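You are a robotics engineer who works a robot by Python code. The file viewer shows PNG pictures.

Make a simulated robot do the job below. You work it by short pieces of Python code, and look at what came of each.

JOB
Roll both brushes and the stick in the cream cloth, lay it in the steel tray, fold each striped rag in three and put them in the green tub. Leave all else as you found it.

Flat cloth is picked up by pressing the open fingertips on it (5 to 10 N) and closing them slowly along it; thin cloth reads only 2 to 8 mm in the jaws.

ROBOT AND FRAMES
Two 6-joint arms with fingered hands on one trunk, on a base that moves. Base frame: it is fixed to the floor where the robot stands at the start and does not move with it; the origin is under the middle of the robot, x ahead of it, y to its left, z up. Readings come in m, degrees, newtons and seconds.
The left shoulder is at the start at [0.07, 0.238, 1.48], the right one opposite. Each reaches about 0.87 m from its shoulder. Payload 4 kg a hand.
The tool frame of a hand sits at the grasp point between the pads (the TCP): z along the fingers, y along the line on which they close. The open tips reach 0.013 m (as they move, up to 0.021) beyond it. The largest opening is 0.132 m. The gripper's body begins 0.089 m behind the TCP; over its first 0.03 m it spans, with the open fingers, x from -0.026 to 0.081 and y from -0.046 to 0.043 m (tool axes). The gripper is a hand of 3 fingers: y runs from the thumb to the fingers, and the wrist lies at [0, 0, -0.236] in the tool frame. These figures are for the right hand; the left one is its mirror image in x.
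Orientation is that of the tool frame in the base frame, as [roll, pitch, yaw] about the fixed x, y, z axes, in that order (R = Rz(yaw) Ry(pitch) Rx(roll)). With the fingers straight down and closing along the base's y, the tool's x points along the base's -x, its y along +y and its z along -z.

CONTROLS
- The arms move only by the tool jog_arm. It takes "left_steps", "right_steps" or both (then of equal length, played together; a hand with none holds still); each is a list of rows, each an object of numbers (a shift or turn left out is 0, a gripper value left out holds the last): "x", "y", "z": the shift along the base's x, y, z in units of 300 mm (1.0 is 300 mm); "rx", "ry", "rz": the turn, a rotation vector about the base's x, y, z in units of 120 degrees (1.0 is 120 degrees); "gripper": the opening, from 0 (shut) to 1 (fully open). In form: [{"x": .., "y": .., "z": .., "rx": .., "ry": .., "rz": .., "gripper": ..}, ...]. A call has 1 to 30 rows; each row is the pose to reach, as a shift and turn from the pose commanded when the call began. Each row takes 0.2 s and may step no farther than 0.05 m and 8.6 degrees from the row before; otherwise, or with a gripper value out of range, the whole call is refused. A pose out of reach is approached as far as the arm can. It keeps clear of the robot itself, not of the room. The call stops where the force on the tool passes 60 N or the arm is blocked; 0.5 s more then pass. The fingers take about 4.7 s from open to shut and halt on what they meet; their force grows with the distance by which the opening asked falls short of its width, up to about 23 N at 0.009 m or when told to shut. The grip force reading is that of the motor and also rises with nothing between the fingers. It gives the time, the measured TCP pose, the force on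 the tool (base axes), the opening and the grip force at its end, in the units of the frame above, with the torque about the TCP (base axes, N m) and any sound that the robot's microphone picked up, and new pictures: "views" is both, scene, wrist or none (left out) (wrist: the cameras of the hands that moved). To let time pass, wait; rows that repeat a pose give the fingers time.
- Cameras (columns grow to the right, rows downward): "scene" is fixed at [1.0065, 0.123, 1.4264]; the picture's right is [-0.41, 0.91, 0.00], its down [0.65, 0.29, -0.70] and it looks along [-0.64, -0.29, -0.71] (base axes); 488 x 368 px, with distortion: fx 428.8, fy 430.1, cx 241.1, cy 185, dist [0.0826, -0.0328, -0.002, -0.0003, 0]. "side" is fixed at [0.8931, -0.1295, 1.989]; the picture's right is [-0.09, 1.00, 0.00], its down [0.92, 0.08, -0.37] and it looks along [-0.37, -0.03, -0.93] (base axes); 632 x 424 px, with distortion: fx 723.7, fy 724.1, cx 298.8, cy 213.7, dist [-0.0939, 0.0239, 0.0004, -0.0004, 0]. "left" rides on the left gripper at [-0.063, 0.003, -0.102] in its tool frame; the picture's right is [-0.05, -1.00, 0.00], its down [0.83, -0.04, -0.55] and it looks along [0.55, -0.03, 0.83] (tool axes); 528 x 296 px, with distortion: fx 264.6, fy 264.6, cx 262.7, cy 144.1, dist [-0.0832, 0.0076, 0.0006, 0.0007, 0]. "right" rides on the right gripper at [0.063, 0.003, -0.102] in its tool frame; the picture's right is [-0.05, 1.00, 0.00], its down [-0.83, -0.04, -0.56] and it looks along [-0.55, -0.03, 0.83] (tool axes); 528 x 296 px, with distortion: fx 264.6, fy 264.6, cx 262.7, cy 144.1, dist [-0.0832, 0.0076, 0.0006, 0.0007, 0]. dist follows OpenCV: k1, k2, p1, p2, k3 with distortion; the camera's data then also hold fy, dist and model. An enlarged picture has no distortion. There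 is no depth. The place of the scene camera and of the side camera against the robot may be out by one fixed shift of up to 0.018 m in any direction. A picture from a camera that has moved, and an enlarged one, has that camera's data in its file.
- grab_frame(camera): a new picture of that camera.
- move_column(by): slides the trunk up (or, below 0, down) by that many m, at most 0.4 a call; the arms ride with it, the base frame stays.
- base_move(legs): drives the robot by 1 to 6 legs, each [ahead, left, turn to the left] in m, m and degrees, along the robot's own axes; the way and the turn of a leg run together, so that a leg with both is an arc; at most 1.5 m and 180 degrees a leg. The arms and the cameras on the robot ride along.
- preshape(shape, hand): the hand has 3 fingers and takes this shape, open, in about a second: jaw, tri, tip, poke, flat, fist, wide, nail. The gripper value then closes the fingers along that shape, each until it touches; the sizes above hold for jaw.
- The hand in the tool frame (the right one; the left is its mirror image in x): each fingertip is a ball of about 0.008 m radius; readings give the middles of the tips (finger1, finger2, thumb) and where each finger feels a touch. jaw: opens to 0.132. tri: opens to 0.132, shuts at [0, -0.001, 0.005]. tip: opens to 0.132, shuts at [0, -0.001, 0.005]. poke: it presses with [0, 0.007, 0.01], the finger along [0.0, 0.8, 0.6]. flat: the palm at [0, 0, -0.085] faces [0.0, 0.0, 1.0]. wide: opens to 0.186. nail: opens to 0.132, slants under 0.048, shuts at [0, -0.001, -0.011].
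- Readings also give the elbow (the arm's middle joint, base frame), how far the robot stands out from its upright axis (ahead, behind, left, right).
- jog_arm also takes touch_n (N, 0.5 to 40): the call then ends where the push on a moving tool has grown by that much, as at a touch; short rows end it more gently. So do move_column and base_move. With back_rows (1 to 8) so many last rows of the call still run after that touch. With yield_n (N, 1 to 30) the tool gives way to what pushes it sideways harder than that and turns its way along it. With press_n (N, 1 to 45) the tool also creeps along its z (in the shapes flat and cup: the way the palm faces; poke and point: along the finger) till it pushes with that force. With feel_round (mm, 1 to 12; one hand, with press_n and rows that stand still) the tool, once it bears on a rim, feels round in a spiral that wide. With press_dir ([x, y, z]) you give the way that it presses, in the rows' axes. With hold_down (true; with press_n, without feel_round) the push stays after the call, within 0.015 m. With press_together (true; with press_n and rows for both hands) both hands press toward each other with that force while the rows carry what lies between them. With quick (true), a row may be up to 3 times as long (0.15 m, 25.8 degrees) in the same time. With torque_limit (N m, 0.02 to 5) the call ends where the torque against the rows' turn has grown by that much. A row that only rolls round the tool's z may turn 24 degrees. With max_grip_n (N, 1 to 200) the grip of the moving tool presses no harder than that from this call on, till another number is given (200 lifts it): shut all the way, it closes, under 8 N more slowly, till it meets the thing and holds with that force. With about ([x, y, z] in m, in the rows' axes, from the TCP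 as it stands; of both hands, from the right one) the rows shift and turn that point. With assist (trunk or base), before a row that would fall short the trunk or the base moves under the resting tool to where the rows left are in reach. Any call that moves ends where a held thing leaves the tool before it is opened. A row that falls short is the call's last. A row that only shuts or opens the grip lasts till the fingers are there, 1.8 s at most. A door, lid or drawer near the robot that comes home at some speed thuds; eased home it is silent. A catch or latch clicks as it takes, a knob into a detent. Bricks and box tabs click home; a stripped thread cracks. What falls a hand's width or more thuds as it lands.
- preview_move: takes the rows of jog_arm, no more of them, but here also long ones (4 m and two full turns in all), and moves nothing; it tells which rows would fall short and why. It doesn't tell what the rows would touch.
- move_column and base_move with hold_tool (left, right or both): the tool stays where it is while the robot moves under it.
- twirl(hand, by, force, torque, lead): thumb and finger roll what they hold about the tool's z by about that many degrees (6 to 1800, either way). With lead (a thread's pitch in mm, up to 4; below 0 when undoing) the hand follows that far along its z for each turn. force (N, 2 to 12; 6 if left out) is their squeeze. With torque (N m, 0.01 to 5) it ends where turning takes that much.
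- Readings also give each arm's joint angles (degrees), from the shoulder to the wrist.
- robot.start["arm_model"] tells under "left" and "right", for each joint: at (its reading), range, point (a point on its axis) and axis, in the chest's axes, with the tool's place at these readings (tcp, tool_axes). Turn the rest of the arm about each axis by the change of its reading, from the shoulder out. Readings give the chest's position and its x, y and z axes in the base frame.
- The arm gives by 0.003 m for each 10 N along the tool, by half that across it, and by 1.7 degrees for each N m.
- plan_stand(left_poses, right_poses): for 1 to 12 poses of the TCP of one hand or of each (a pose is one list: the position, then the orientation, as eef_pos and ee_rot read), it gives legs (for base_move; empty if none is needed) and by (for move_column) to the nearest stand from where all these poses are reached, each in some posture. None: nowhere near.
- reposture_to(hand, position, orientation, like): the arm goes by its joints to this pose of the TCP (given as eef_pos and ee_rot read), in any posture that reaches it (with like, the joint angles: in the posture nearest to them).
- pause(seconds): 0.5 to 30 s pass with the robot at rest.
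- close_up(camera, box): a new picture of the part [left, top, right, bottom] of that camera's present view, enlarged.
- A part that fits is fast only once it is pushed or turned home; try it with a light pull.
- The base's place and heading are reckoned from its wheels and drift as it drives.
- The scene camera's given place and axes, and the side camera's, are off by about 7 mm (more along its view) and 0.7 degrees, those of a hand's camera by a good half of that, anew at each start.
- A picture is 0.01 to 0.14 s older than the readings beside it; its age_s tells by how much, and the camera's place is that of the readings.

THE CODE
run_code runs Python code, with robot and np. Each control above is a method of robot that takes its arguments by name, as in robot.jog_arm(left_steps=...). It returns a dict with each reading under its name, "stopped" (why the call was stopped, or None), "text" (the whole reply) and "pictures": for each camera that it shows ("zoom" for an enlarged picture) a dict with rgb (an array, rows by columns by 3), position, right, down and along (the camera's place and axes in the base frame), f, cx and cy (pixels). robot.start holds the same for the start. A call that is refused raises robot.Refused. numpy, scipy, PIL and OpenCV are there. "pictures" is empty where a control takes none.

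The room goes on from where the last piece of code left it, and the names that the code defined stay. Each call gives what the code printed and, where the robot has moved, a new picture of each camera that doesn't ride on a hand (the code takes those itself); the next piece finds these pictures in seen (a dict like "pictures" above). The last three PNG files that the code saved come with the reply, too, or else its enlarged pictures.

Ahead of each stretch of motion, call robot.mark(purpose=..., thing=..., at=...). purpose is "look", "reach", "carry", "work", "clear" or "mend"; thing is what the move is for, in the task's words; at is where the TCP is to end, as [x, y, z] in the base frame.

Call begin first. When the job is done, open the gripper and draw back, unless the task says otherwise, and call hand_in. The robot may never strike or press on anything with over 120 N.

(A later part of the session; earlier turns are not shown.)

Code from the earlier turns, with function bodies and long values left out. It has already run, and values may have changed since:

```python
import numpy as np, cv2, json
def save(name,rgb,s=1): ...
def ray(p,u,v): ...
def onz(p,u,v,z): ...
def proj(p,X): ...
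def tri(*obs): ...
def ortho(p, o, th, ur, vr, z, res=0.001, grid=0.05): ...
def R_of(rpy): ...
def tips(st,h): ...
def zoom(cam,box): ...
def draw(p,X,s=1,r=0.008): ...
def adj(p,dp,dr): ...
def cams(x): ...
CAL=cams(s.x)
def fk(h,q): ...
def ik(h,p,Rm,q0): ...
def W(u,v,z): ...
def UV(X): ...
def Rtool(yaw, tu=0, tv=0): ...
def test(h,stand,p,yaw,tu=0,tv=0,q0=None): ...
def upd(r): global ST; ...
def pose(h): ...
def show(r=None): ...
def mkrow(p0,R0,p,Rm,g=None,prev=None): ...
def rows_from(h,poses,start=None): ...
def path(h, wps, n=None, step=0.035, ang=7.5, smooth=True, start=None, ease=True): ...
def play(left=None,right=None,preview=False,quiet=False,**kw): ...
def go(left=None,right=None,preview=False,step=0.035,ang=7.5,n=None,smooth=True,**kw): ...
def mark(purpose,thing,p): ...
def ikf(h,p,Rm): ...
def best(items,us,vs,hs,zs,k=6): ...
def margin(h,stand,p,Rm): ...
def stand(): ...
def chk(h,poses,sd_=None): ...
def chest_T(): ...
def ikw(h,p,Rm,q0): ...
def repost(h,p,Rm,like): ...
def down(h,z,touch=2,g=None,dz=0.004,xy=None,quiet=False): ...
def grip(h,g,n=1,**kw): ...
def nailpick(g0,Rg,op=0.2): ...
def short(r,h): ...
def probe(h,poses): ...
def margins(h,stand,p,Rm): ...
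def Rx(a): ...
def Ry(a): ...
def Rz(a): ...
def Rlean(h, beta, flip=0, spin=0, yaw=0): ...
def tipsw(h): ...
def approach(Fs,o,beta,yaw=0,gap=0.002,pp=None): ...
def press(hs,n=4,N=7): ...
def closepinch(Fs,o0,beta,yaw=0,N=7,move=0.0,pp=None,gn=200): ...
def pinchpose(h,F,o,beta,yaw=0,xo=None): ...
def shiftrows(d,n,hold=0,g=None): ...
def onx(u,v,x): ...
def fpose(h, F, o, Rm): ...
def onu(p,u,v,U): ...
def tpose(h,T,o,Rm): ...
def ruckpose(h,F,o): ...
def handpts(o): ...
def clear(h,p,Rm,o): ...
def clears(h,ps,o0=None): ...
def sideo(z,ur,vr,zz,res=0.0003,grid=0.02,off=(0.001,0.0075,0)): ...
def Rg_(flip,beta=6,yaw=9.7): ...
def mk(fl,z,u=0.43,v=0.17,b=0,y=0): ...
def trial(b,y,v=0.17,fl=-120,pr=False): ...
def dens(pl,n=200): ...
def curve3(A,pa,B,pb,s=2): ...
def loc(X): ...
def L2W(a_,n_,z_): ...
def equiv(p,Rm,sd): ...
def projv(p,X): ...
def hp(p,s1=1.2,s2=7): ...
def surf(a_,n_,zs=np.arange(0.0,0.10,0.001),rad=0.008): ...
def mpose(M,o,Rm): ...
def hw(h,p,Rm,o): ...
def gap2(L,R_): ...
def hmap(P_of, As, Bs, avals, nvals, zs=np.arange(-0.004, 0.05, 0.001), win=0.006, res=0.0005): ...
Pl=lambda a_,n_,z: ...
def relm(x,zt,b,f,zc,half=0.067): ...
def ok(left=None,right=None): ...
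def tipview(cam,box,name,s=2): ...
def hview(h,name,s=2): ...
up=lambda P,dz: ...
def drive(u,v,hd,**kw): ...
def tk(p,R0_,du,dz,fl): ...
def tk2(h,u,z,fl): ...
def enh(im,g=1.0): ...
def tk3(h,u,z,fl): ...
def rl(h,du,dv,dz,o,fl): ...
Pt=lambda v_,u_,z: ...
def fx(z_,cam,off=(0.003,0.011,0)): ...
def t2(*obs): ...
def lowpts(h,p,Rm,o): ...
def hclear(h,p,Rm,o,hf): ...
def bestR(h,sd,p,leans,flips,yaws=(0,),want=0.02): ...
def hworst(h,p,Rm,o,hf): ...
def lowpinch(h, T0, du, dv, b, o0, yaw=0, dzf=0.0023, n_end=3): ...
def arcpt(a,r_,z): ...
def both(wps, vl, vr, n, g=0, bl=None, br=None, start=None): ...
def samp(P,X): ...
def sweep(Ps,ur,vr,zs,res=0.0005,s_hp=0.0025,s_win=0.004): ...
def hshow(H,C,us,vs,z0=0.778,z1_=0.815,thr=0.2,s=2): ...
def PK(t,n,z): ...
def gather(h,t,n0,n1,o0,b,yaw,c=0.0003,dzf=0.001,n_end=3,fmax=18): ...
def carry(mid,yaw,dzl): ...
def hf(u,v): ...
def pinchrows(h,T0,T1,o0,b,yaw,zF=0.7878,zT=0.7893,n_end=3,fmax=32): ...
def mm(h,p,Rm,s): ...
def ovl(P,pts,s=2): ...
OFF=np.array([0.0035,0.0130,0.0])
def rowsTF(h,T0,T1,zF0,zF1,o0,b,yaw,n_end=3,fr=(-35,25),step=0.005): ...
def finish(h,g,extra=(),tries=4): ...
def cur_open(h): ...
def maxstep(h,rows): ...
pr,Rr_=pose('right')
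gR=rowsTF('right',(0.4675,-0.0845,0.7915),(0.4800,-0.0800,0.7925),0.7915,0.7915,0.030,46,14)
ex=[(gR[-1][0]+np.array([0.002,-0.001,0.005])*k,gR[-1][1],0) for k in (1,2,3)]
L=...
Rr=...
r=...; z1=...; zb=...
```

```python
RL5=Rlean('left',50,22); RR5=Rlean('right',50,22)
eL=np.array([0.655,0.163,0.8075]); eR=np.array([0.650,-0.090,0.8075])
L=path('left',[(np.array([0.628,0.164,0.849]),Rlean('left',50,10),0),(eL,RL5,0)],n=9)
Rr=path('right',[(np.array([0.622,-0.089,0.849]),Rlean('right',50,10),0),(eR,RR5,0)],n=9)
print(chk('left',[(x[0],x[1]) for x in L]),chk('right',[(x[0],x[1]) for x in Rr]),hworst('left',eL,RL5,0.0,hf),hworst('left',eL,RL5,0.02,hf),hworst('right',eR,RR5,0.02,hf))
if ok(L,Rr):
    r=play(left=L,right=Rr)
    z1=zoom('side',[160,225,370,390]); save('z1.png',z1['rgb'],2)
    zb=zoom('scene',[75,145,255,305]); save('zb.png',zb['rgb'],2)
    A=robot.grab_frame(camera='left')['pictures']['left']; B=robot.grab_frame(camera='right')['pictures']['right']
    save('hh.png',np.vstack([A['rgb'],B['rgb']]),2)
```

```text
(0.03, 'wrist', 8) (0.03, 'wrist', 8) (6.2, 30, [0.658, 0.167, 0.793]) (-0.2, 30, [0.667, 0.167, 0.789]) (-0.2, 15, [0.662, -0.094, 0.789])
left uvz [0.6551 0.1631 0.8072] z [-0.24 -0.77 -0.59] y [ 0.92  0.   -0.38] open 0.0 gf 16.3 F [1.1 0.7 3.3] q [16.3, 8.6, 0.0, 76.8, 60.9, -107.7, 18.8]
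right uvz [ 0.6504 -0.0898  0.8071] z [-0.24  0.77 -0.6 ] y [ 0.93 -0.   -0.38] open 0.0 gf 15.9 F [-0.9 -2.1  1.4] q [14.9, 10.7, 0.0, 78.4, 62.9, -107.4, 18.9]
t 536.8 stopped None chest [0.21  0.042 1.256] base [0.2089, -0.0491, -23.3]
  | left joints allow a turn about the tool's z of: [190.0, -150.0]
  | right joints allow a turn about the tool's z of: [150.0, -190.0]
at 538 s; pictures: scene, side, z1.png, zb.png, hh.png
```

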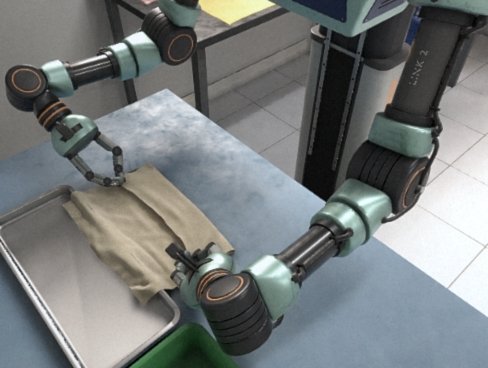

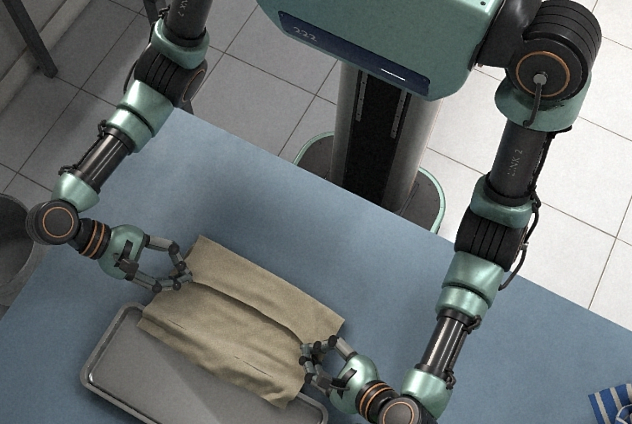

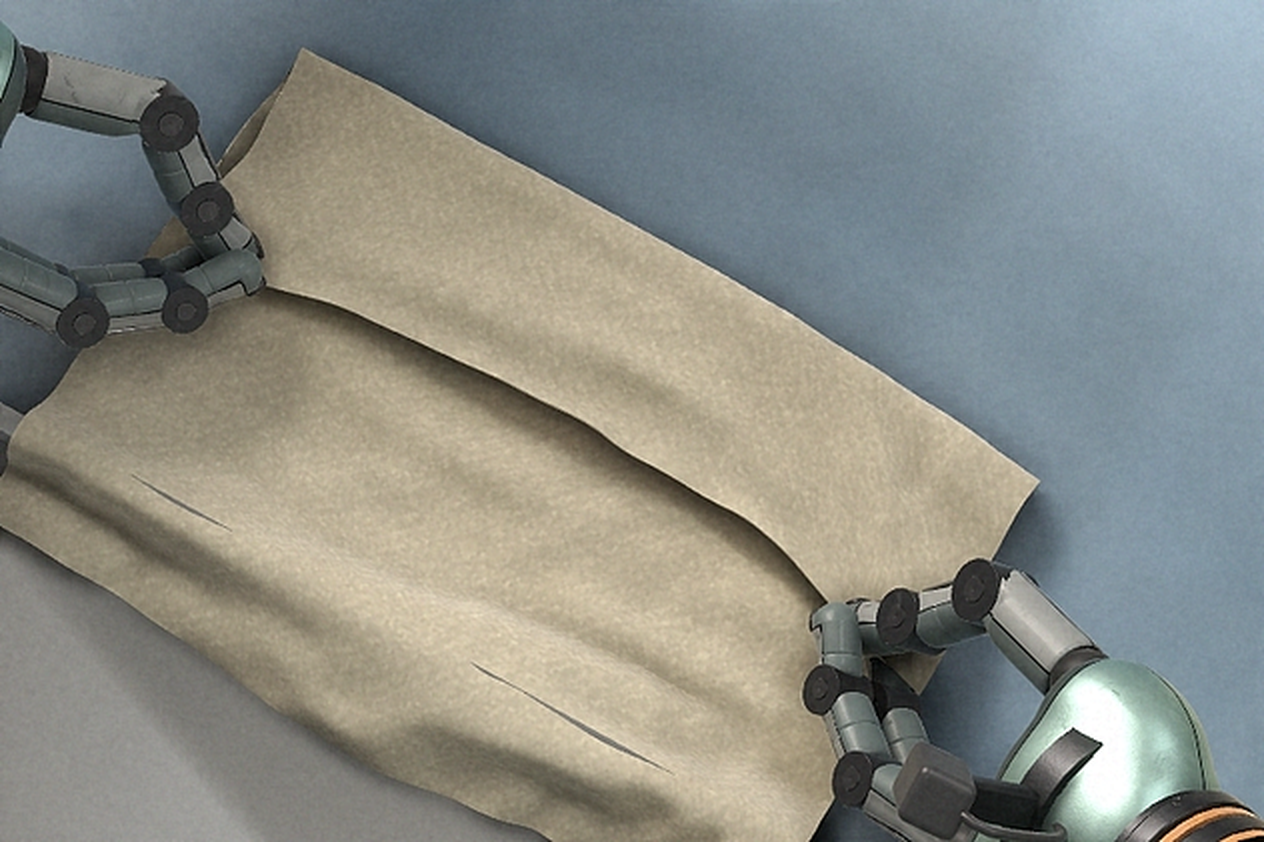

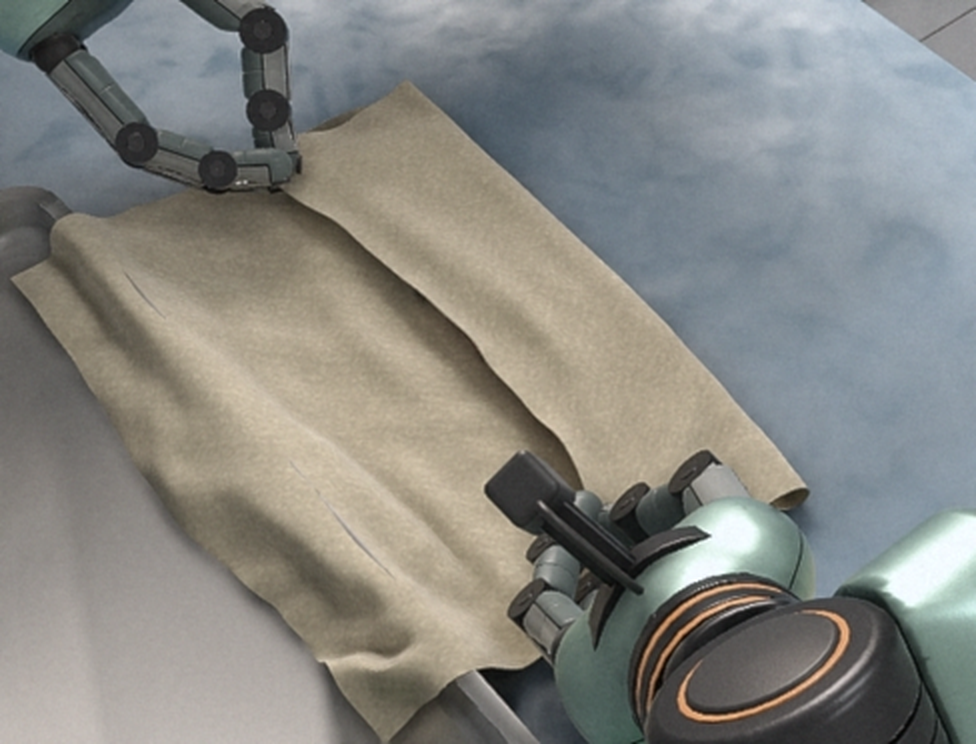

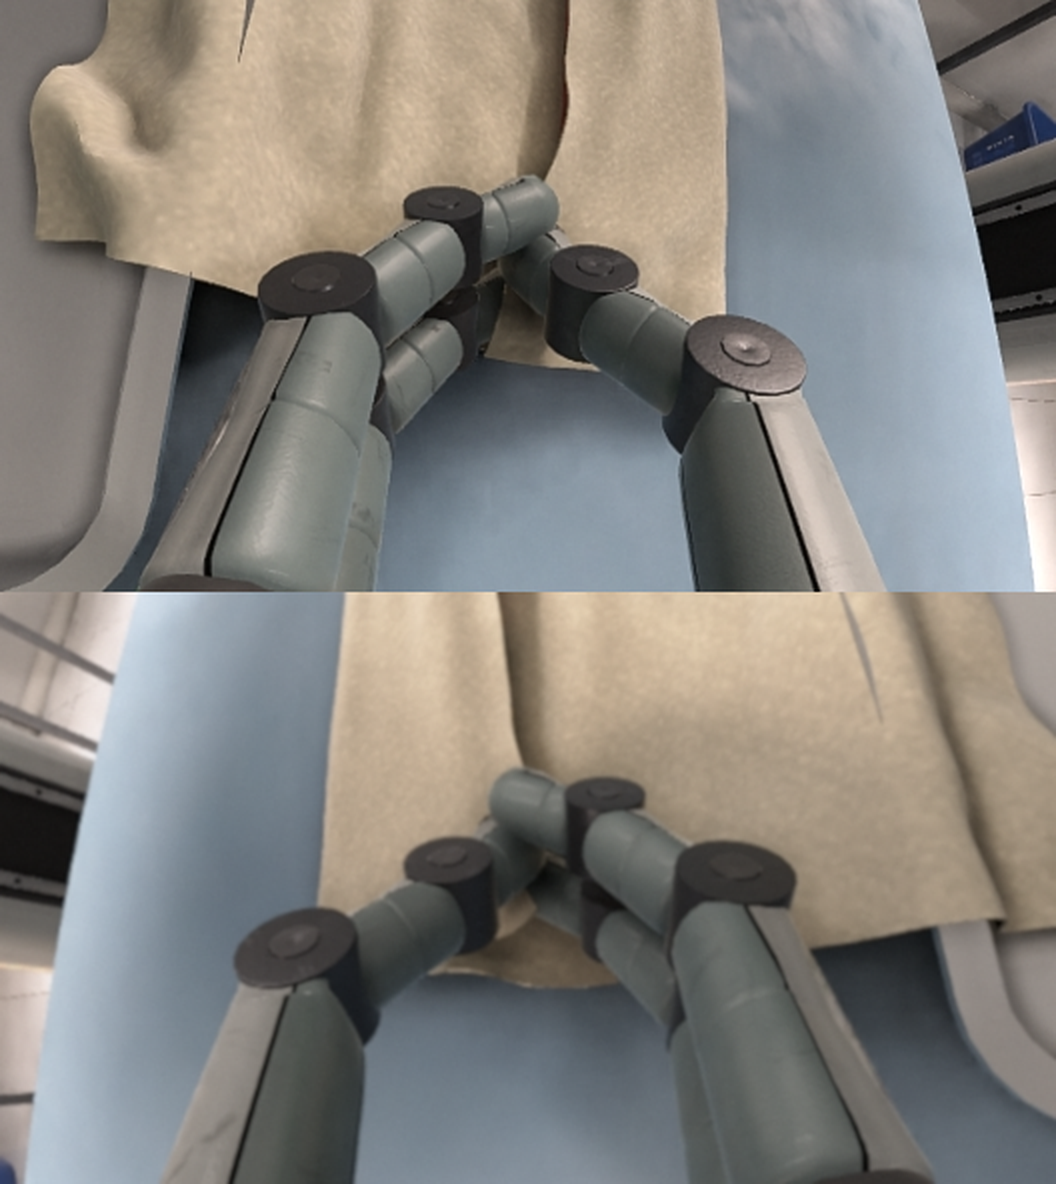

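```python
eL=np.array([0.672,0.163,0.809]); eR=np.array([0.666,-0.090,0.809])
L=path('left',[(np.array([0.645,0.163,0.842]),Rlean('left',50,12),0),(np.array([0.642,0.163,0.866]),Rlean('left',50,8),0),(np.array([0.668,0.163,0.842]),Rlean('left',50,14),0),(eL,RL5,0)],n=13)
Rr=path('right',[(np.array([0.639,-0.090,0.842]),Rlean('right',50,12),0),(np.array([0.636,-0.090,0.866]),Rlean('right',50,8),0),(np.array([0.662,-0.090,0.842]),Rlean('right',50,14),0),(eR,RR5,0)],n=13)
print(chk('left',[(x[0],x[1]) for x in L]),chk('right',[(x[0],x[1]) for x in Rr]),hworst('left',eL,RL5,0.0,hf),hworst('left',eL+[0,0,0.003],RL5,0.02,hf),hworst('right',eR+[0,0,0.003],RR5,0.02,hf))
if ok(L,Rr):
    r=play(left=L,right=Rr)
    z1=zoom('side',[160,225,370,390]); save('z1.png',z1['rgb'],2)
    zb=zoom('scene',[55,145,255,325]); save('zb.png',zb['rgb'],2)
    A=robot.grab_frame(camera='left')['pictures']['left']; B=robot.grab_frame(camera='right')['pictures']['right']
    save('hh.png',np.vstack([A['rgb'],B['rgb']]),2)
```

```text
(0.03, 'wrist', 0) (0.03, 'wrist', 11) (7.7, 30, [0.675, 0.167, 0.795]) (-2.7, 38, [0.714, 0.199, 0.811]) (7.0, 15, [0.678, -0.094, 0.794])
left uvz [0.6719 0.163  0.8091] z [-0.24 -0.77 -0.59] y [ 0.93 -0.   -0.37] open 0.0 gf 15.6 F [1.2 0.7 3.3] q [19.7, 8.1, 0.0, 72.5, 60.0, -107.6, 17.1]
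right uvz [ 0.6666 -0.09    0.809 ] z [-0.24  0.76 -0.6 ] y [ 0.93  0.   -0.37] open 0.0 gf 15.3 F [-1.  -2.4  1.5] q [18.2, 10.1, 0.0, 74.3, 61.8, -107.6, 17.4]
t 544.7 stopped None chest [0.21  0.042 1.256] base [0.2089, -0.0491, -23.3]
  | left joints allow a turn about the tool's z of: [190.0, -150.0]
  | right joints allow a turn about the tool's z of: [150.0, -190.0]
at 546 s; pictures: scene, side, z1.png, zb.png, hh.png
```

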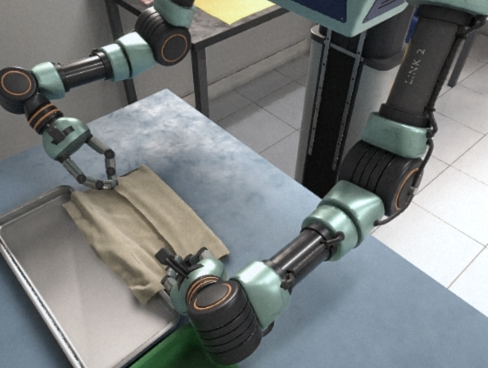

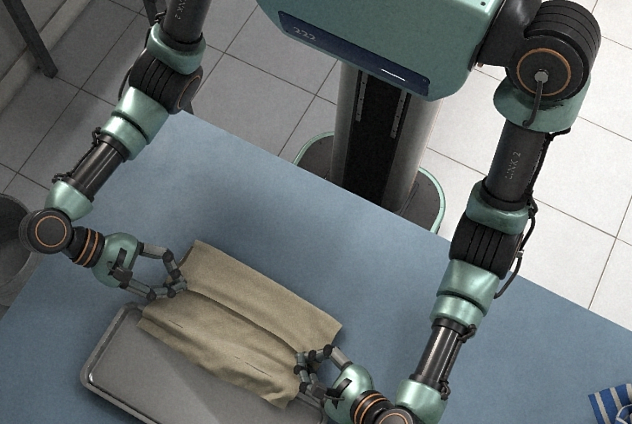

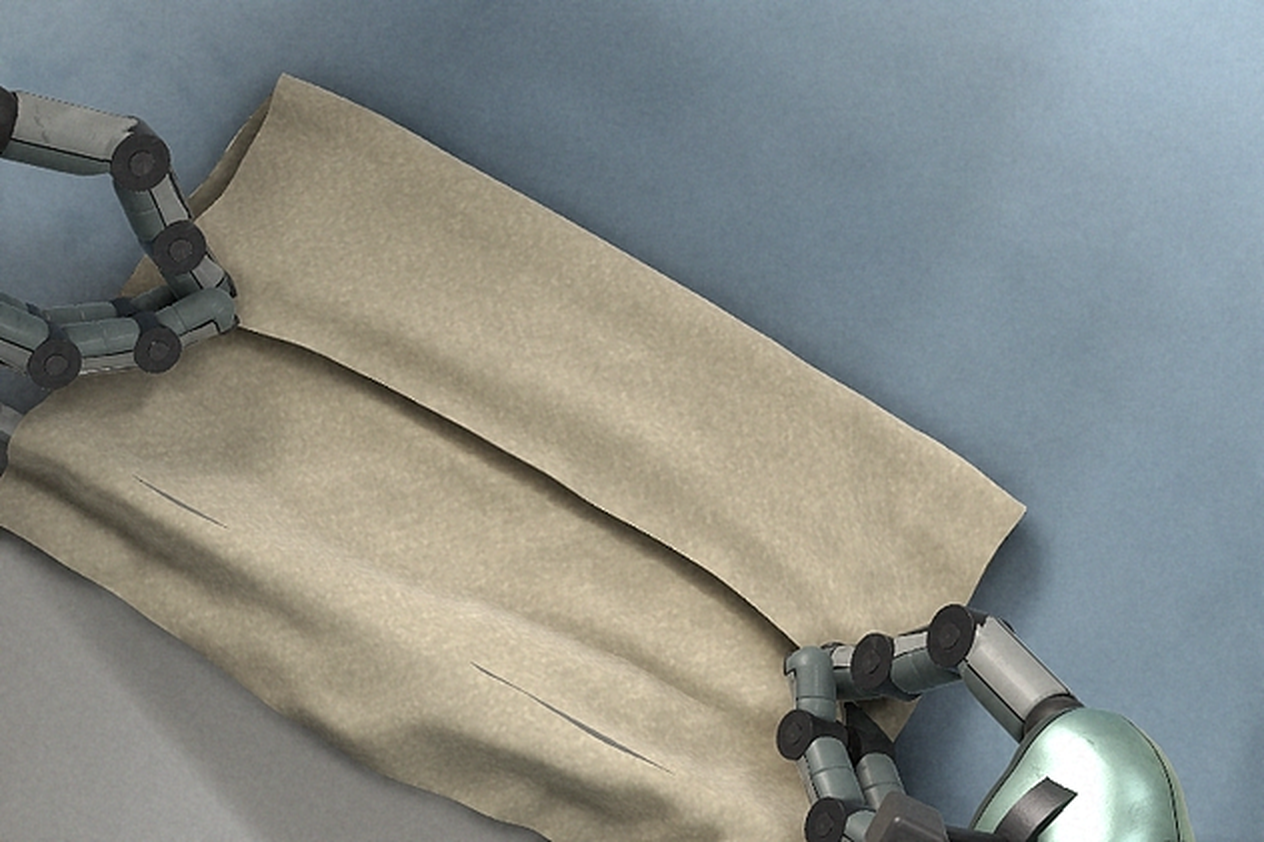

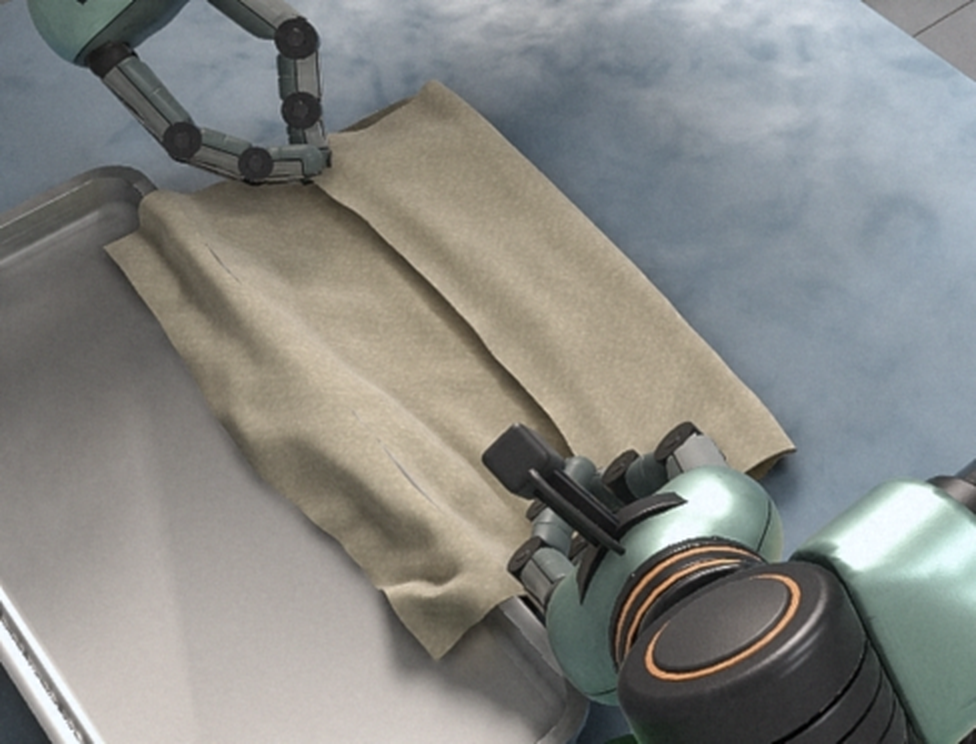

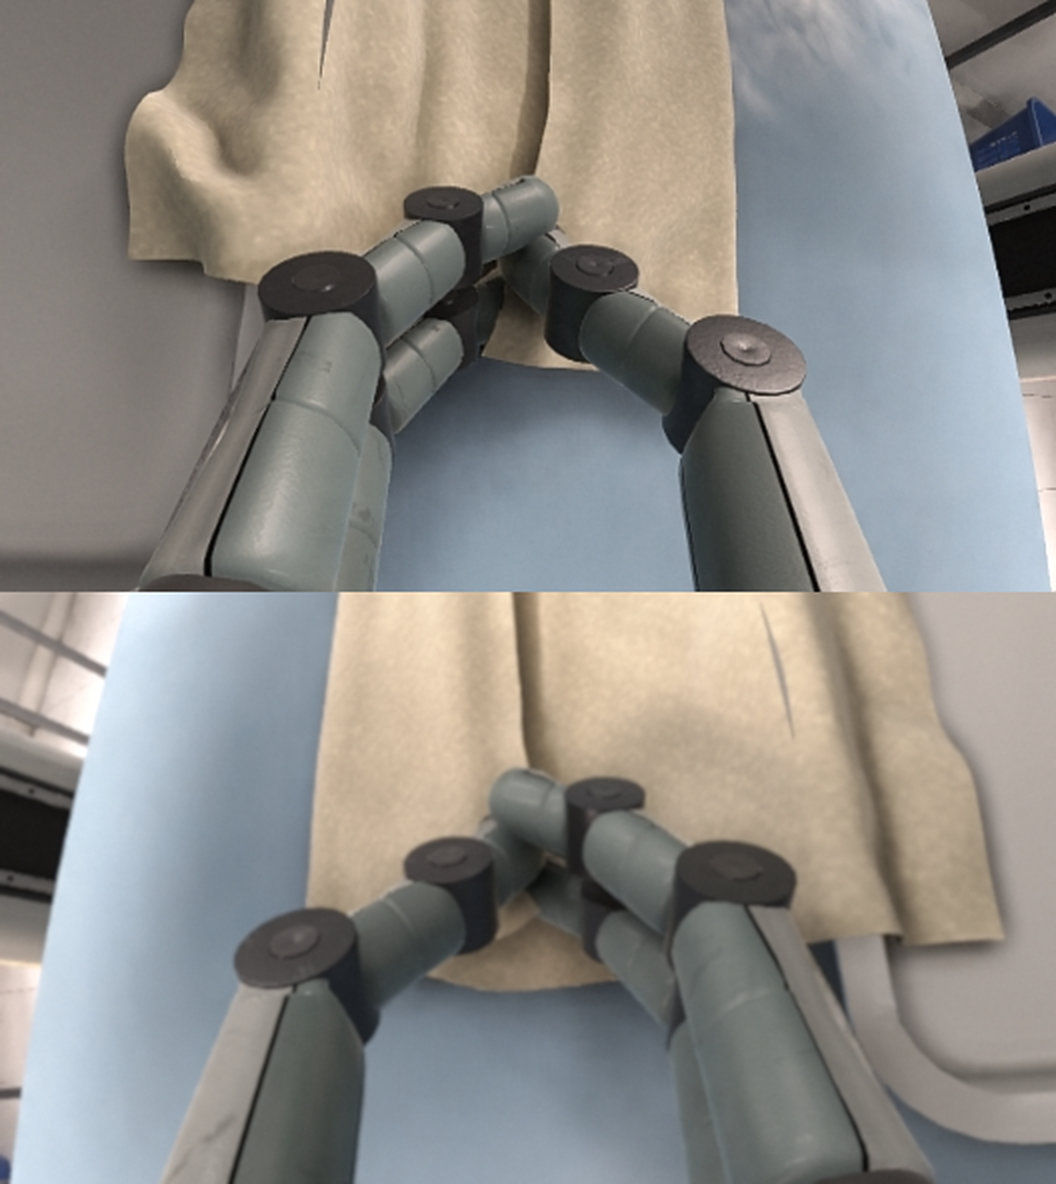

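```python
pl,Rl=pose('left'); pr,Rr_=pose('right')
RL6=Rlean('left',48,14); RR6=Rlean('right',48,14); g=0.02/0.132
L=path('left',[(pl+[-0.004,0.002,0.005],RL6,g)],n=4); Rr=path('right',[(pr+[-0.004,-0.002,0.004],RR6,g)],n=4)
RL7=Rlean('left',35,8); RR7=Rlean('right',42,8); g2=0.03/0.132
L+=path('left',[(pl+[0.002,0.020,0.030],Rlean('left',44,12),g),(np.array([0.72,0.172,0.856]),Rlean('left',38,10),g2),(np.array([0.762,0.152,0.846]),RL7,g2)],n=10,start=(L[-1][0],RL6))
Rr+=path('right',[(pr+[0.002,-0.022,0.022],RR6,g),(np.array([0.715,-0.108,0.85]),RR7,g2),(np.array([0.752,-0.095,0.842]),RR7,g2)],n=10,start=(Rr[-1][0],RR6))
print(chk('left',[(x[0],x[1]) for x in L]),chk('right',[(x[0],x[1]) for x in Rr]))
print([round(float(hclear('left',x[0],x[1],x[2]*0.132,hf)),3) for x in L]); print([round(float(hclear('right',x[0],x[1],x[2]*0.132,hf)),3) for x in Rr])
```

```text
(0.018, 'wrist', 9) (0.032, 'wrist', 0)
[-0.0, 0.004, 0.007, 0.008, 0.015, 0.026, 0.022, 0.02, 0.02, 0.027, 0.046, 0.038, 0.032, 0.033]
[0.002, 0.004, 0.006, 0.007, 0.012, 0.02, 0.021, 0.017, 0.015, 0.017, 0.021, 0.039, 0.031, 0.027]
at 546 s; pictures: none, as the robot has not moved
```

```python
import inspect
print(len(L), len(Rr))
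for a,b in zip(L,Rr):
    print(np.round(UV(a[0]),3), round(a[2],3), '|', np.round(UV(b[0]),3), round(b[2],3))
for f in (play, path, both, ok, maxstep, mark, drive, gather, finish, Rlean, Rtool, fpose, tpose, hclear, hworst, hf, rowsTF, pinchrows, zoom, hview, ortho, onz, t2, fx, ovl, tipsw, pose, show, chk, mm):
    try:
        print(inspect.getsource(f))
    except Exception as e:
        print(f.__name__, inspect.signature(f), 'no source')
```

```text
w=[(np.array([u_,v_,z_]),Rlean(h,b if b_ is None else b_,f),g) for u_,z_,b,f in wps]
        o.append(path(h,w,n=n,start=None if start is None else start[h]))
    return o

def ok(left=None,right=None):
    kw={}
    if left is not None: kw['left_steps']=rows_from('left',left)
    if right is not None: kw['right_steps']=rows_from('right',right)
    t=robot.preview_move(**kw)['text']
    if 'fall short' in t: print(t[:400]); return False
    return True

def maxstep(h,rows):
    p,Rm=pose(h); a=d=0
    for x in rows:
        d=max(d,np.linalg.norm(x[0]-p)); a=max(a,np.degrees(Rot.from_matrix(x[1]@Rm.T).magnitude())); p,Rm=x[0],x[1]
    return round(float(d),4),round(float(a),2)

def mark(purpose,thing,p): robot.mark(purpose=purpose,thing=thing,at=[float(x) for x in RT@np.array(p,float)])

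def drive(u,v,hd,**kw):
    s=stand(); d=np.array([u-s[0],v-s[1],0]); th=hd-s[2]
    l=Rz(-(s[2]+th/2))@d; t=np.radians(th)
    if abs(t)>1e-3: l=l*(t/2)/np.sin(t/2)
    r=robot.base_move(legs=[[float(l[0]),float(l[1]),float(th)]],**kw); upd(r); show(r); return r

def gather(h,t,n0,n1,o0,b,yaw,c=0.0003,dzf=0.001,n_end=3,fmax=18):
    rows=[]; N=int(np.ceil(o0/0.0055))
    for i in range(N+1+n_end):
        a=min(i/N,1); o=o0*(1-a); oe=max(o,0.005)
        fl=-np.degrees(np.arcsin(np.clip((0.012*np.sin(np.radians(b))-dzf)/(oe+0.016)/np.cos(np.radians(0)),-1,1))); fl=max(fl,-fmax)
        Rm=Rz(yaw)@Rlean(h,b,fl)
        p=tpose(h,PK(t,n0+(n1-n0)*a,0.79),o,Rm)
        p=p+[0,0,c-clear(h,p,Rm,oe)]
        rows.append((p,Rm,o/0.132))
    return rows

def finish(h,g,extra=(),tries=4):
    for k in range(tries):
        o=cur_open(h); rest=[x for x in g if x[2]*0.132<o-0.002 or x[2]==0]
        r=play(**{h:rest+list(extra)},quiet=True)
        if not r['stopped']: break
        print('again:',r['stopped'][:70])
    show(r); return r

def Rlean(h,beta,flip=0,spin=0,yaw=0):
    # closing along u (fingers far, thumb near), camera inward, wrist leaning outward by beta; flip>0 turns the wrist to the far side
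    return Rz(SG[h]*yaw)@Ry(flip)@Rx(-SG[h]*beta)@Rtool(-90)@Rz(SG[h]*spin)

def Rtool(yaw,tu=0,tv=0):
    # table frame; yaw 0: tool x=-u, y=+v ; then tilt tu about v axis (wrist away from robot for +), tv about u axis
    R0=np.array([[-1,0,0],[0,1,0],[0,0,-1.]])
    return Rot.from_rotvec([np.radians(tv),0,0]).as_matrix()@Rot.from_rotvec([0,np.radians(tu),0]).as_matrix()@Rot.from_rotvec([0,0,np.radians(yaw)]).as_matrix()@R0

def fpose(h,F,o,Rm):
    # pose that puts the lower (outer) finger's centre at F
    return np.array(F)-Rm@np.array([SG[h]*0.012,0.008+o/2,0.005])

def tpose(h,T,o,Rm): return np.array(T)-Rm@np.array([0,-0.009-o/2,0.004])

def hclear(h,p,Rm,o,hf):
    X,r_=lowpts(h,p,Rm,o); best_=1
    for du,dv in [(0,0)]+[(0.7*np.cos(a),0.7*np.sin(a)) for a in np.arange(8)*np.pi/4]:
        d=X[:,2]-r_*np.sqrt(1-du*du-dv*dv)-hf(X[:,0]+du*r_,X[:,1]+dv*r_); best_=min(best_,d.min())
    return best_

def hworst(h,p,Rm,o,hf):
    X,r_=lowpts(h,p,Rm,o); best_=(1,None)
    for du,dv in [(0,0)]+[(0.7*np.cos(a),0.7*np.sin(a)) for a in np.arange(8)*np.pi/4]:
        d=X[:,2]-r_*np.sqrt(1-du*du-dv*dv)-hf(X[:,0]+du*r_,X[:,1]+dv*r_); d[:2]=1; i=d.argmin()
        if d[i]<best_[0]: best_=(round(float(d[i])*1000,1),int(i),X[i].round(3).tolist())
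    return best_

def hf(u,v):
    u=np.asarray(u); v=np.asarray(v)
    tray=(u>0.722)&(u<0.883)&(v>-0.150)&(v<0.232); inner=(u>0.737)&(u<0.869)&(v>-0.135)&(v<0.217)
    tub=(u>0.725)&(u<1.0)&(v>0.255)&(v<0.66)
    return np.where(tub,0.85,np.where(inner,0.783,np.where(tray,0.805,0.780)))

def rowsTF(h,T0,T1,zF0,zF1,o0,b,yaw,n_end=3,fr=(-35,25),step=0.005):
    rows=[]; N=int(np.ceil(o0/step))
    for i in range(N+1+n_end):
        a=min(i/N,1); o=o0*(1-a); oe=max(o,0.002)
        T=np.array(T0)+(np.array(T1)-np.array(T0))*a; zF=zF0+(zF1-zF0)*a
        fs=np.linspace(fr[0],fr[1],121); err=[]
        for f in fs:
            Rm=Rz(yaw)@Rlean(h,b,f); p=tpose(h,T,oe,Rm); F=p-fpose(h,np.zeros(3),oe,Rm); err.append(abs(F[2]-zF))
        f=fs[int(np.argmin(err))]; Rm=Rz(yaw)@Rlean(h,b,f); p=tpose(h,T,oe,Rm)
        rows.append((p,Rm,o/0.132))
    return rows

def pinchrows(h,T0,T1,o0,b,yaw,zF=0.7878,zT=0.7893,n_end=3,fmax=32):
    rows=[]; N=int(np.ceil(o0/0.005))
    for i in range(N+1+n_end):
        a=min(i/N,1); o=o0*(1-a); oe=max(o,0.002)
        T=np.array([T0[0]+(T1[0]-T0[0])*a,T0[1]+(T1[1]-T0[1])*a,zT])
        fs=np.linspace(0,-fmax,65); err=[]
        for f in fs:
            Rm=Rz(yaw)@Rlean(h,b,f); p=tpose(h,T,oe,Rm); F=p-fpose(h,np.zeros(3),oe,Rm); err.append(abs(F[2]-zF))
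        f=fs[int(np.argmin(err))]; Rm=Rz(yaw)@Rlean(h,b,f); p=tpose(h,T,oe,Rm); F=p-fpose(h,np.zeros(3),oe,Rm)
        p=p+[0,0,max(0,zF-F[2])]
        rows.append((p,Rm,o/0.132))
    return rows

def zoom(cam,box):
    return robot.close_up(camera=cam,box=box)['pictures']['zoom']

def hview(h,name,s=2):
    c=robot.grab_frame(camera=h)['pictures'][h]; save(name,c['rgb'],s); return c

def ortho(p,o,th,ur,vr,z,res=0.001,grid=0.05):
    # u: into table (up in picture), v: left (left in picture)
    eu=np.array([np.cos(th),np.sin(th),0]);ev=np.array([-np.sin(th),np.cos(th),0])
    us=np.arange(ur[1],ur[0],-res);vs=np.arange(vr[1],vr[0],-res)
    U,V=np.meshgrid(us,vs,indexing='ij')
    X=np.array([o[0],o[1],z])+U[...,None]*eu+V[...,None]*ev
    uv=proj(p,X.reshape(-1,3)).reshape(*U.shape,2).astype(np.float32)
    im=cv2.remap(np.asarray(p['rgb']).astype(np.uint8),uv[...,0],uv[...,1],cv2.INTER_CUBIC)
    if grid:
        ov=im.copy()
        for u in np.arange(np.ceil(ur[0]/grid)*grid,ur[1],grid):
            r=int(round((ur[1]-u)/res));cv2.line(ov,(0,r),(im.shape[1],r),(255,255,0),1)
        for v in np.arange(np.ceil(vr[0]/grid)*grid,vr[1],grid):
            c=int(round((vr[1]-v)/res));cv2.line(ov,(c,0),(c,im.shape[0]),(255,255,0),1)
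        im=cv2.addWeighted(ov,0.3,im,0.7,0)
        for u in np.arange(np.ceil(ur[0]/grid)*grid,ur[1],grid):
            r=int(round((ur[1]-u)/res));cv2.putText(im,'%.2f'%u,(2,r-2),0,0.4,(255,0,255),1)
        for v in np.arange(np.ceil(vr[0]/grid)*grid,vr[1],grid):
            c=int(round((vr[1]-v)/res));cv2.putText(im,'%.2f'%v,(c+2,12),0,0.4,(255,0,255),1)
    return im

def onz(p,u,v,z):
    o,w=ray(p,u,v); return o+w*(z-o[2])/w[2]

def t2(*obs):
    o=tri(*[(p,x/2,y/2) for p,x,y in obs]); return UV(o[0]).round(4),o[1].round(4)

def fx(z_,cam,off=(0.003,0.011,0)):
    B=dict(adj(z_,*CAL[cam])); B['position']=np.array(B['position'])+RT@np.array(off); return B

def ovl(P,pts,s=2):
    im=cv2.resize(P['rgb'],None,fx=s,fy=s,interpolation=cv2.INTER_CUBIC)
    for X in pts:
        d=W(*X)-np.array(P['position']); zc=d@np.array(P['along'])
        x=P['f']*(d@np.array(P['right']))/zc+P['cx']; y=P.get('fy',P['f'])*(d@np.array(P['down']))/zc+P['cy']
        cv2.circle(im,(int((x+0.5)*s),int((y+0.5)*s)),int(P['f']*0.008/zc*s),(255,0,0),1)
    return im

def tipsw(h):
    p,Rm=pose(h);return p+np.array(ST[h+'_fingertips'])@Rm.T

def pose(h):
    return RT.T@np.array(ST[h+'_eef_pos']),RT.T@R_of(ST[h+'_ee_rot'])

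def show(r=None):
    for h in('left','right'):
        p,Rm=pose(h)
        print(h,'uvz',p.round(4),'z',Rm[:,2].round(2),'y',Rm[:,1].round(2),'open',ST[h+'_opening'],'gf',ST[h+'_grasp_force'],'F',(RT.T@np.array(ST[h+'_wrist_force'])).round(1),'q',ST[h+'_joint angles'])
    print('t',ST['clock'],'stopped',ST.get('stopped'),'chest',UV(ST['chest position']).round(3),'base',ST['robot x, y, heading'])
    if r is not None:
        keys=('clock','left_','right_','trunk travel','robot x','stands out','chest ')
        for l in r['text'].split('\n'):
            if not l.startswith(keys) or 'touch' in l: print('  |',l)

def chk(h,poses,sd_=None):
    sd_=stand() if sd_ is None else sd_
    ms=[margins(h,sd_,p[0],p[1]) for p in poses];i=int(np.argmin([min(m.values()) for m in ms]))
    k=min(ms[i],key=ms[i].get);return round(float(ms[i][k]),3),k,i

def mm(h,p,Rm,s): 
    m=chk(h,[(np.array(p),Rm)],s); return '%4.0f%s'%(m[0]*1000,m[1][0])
at 546 s; pictures: none, as the robot has not moved
```

```python
for a,b in zip(L,Rr):
    print(np.round(a[0],3), round(a[2]*.132,3), round(hclear('left',a[0],a[1],a[2]*.132,hf),4),'|', np.round(b[0],3), round(b[2]*.132,3), round(hclear('right',b[0],b[1],b[2]*.132,hf),4))
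print(maxstep('left',L),maxstep('right',Rr),ok(L,Rr))
show()
a=zoom('side',[200,130,520,345]); save('a.png',a['rgb'],1)
b=zoom('scene',[90,90,330,271]); save('b.png',b['rgb'],1)
print(a['rgb'].shape)
```

```text
[0.671 0.163 0.81 ] 0.02 -0.0001 | [ 0.666 -0.09   0.81 ] 0.02 0.0024
[0.67  0.164 0.812] 0.02 0.004 | [ 0.665 -0.091  0.811] 0.02 0.0042
[0.669 0.165 0.813] 0.02 0.007 | [ 0.663 -0.092  0.812] 0.02 0.0061
[0.668 0.165 0.814] 0.02 0.0083 | [ 0.663 -0.092  0.813] 0.02 0.0072
[0.67  0.17  0.821] 0.02 0.0154 | [ 0.664 -0.098  0.818] 0.02 0.0124
[0.673 0.177 0.831] 0.02 0.0257 | [ 0.668 -0.105  0.826] 0.02 0.0198
[0.679 0.18  0.84 ] 0.03 0.0221 | [ 0.674 -0.11   0.833] 0.03 0.0212
[0.691 0.179 0.845] 0.03 0.0204 | [ 0.685 -0.111  0.838] 0.03 0.017
[0.704 0.176 0.85 ] 0.03 0.0202 | [ 0.698 -0.109  0.843] 0.03 0.0152
[0.717 0.172 0.854] 0.03 0.0268 | [ 0.71  -0.108  0.847] 0.03 0.0173
[0.73  0.167 0.853] 0.03 0.0459 | [ 0.722 -0.105  0.848] 0.03 0.0213
[0.743 0.161 0.851] 0.03 0.0383 | [ 0.734 -0.101  0.846] 0.03 0.0386
[0.754 0.156 0.848] 0.03 0.0323 | [ 0.745 -0.098  0.844] 0.03 0.0313
[0.762 0.152 0.846] 0.03 0.0334 | [ 0.752 -0.095  0.842] 0.03 0.0266
(0.0144, 2.72) (0.0131, 2.66) True
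left uvz [0.6719 0.163  0.8091] z [-0.24 -0.77 -0.59] y [ 0.93 -0.   -0.37] open 0.0 gf 15.6 F [1.2 0.7 3.3] q [19.7, 8.1, 0.0, 72.5, 60.0, -107.6, 17.1]
right uvz [ 0.6666 -0.09    0.809 ] z [-0.24  0.76 -0.6 ] y [ 0.93  0.   -0.37] open 0.0 gf 15.3 F [-1.  -2.4  1.5] q [18.2, 10.1, 0.0, 74.3, 61.8, -107.6, 17.4]
t 544.7 stopped None chest [0.21  0.042 1.256] base [0.2089, -0.0491, -23.3]
(421, 632, 3)
at 550 s; pictures: scene, side, a.png, b.png
```

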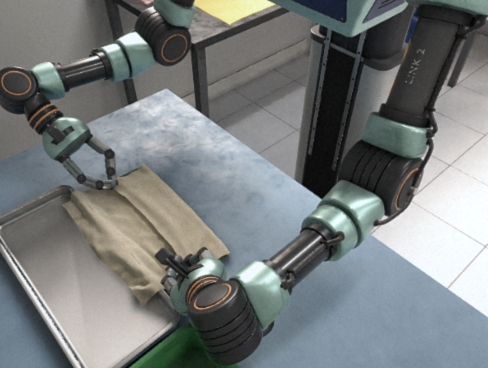

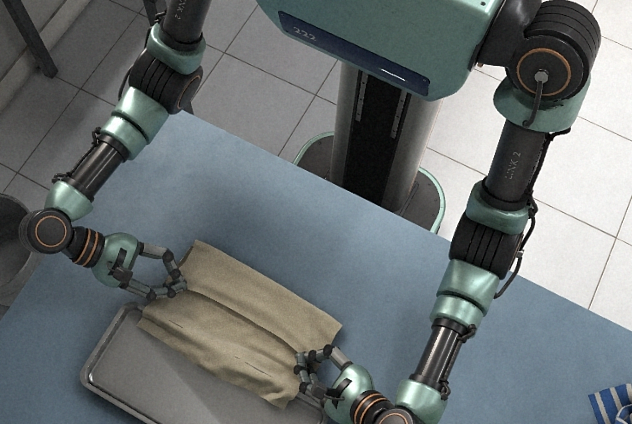

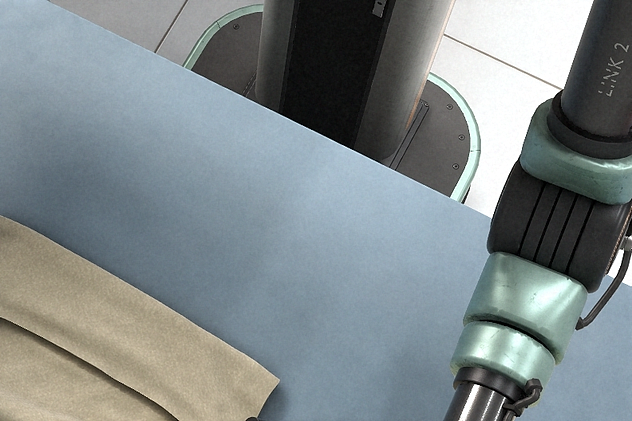

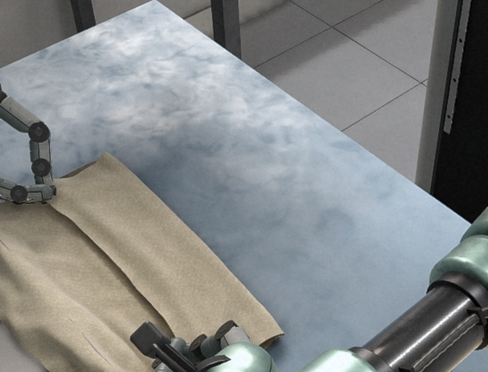

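```python
mark('reach','cream cloth (tail corners)',(0.762,0.152,0.846))
r=play(left=L,right=Rr)
cl=hview('left','l.png'); cr=hview('right','r.png')
a=zoom('side',[100,220,400,421]); save('a.png',a['rgb'],1.5)
```

```text
left uvz [0.7622 0.1516 0.8455] z [-0.11 -0.57 -0.81] y [ 0.99  0.01 -0.14] open 0.0298 gf 0.0 F [0.6 0.6 2.5] q [31.9, 0.7, 0.0, 70.8, 37.2, -106.7, 11.9]
right uvz [ 0.7514 -0.0951  0.8419] z [-0.1   0.67 -0.73] y [ 0.99 -0.01 -0.15] open 0.0304 gf 0.1 F [-1.1 -1.8  1.4] q [28.8, 7.5, 0.0, 71.0, 50.2, -104.6, 11.0]
t 553.0 stopped None chest [0.211 0.041 1.256] base [0.2089, -0.0491, -23.3]
  | left joints allow a turn about the tool's z of: [180.0, -160.0]
  | right joints allow a turn about the tool's z of: [160.0, -180.0]
at 553 s; pictures: scene, side, l.png, r.png, a.png
```

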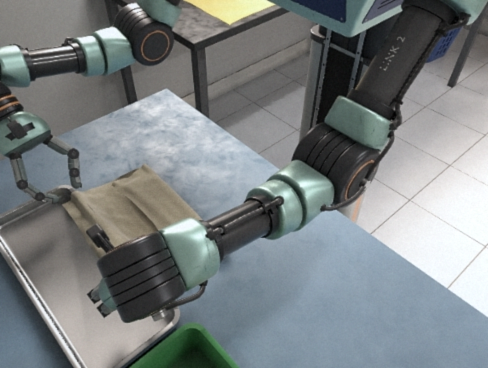

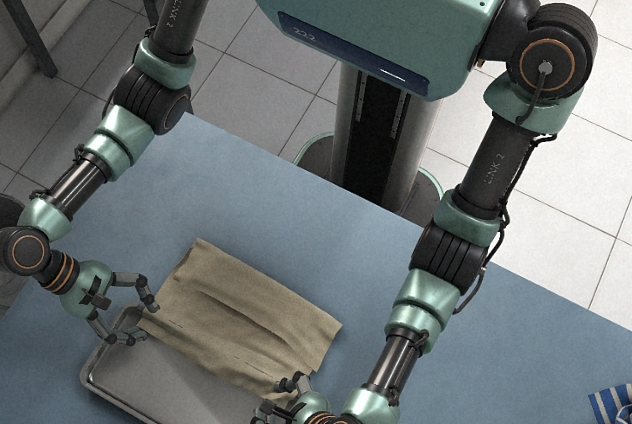

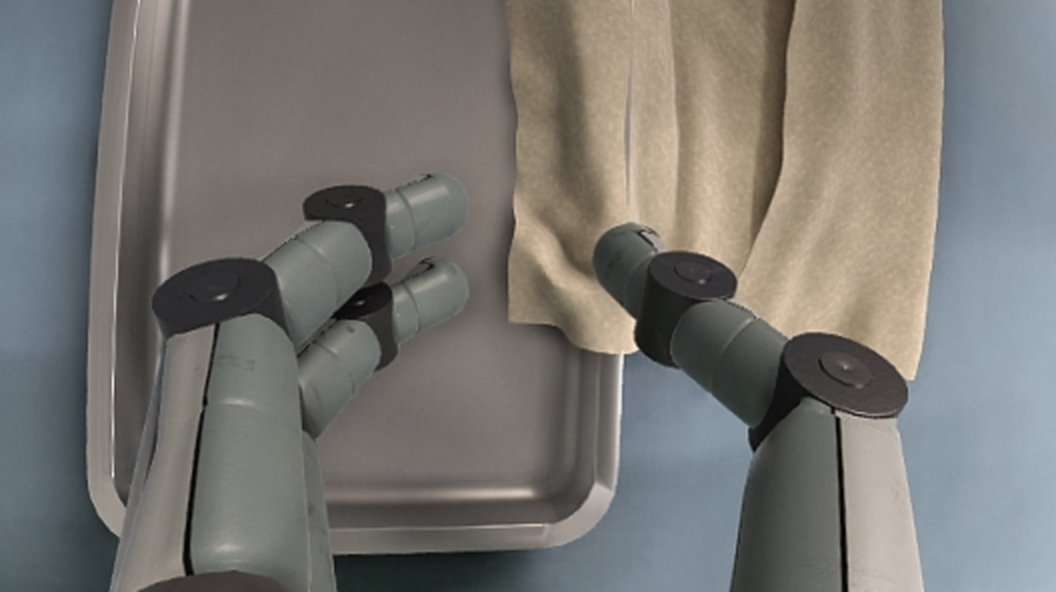

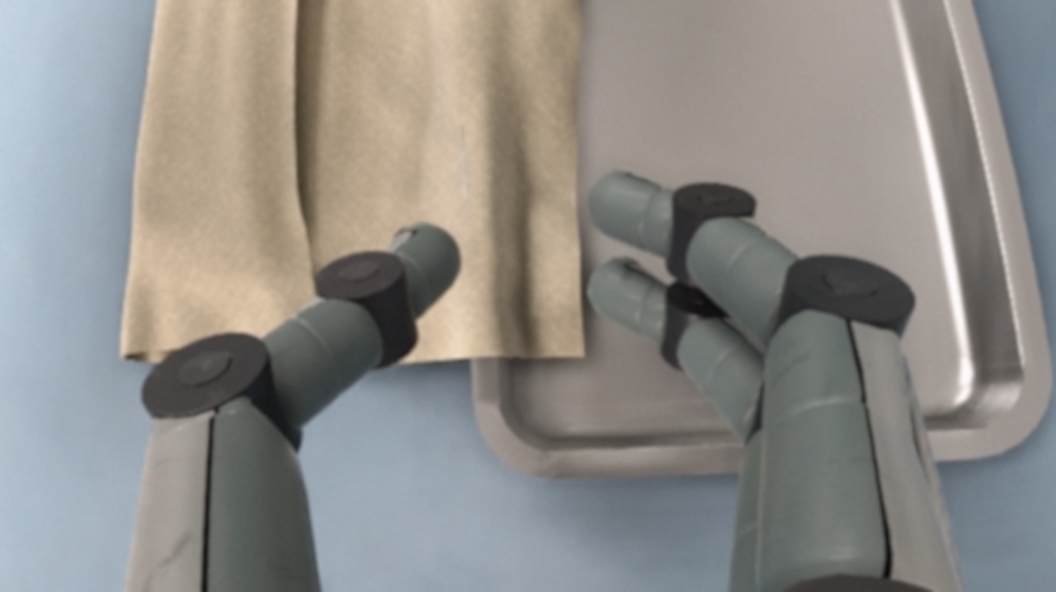

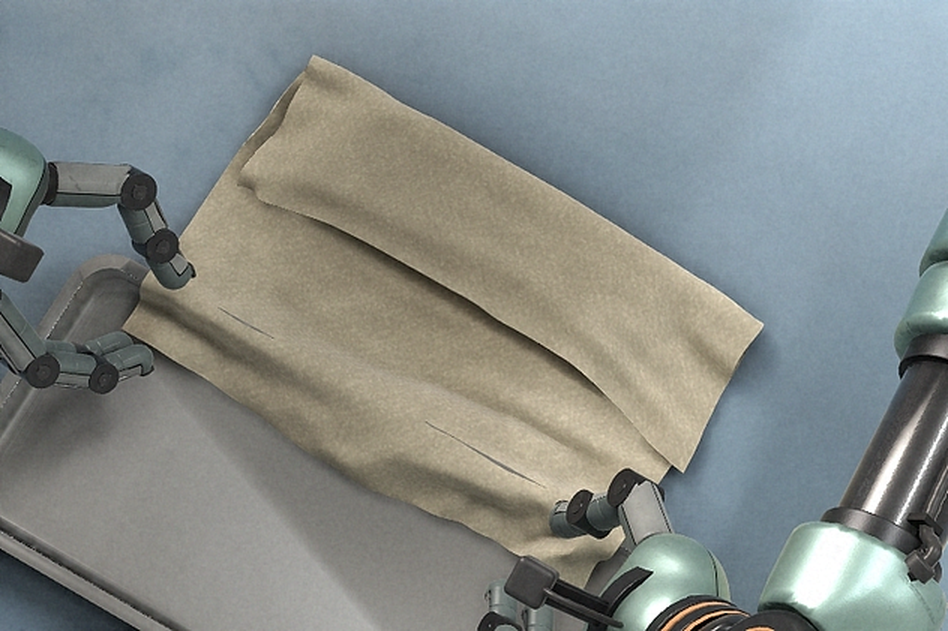

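```python
print(CAL.keys())
CL=adj(cl,*CAL['left']); CR=adj(cr,*CAL['right']) if 'right' in CAL else cr
A=fx(a,'side',OFF)
print(t2((CR,585,357),(A,122/1.5*2,328/1.5*2)))
for z in (0.785,0.79,0.795,0.80,0.805):
    print(z,'R',UV(onz(CR,585/2,357/2,z)).round(4),'L',UV(onz(CL,508/2,321/2,z)).round(4),UV(onz(CL,510/2,260/2,z)).round(4),UV(onz(CL,513/2,200/2,z)).round(4))
zl=zoom('left',[200,60,400,200]); save('zl.png',zl['rgb'],2)
zr=zoom('right',[180,70,380,210]); save('zr.png',zr['rgb'],2)
b=zoom('scene',[20,150,220,301]); save('b.png',b['rgb'],2)
```

```text
dict_keys(['scene', 'side', 'left'])
(array([ 0.7586, -0.1147,  0.7964]), array([0.0014, 0.0014]))
0.785 R [ 0.7592 -0.1148  0.785 ] L [0.7553 0.1662 0.785 ] [0.7557 0.1453 0.785 ] [0.7557 0.1245 0.785 ]
0.79 R [ 0.7595 -0.1148  0.79  ] L [0.756 0.166 0.79 ] [0.7563 0.1457 0.79  ] [0.7564 0.1255 0.79  ]
0.795 R [ 0.7598 -0.1149  0.795 ] L [0.7567 0.1658 0.795 ] [0.757  0.1461 0.795 ] [0.7571 0.1264 0.795 ]
0.8 R [ 0.7602 -0.1149  0.8   ] L [0.7574 0.1656 0.8   ] [0.7577 0.1464 0.8   ] [0.7578 0.1274 0.8   ]
0.805 R [ 0.7605 -0.115   0.805 ] L [0.7581 0.1654 0.805 ] [0.7584 0.1468 0.805 ] [0.7585 0.1284 0.805 ]
at 553 s; pictures: zl.png, zr.png, b.png
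```

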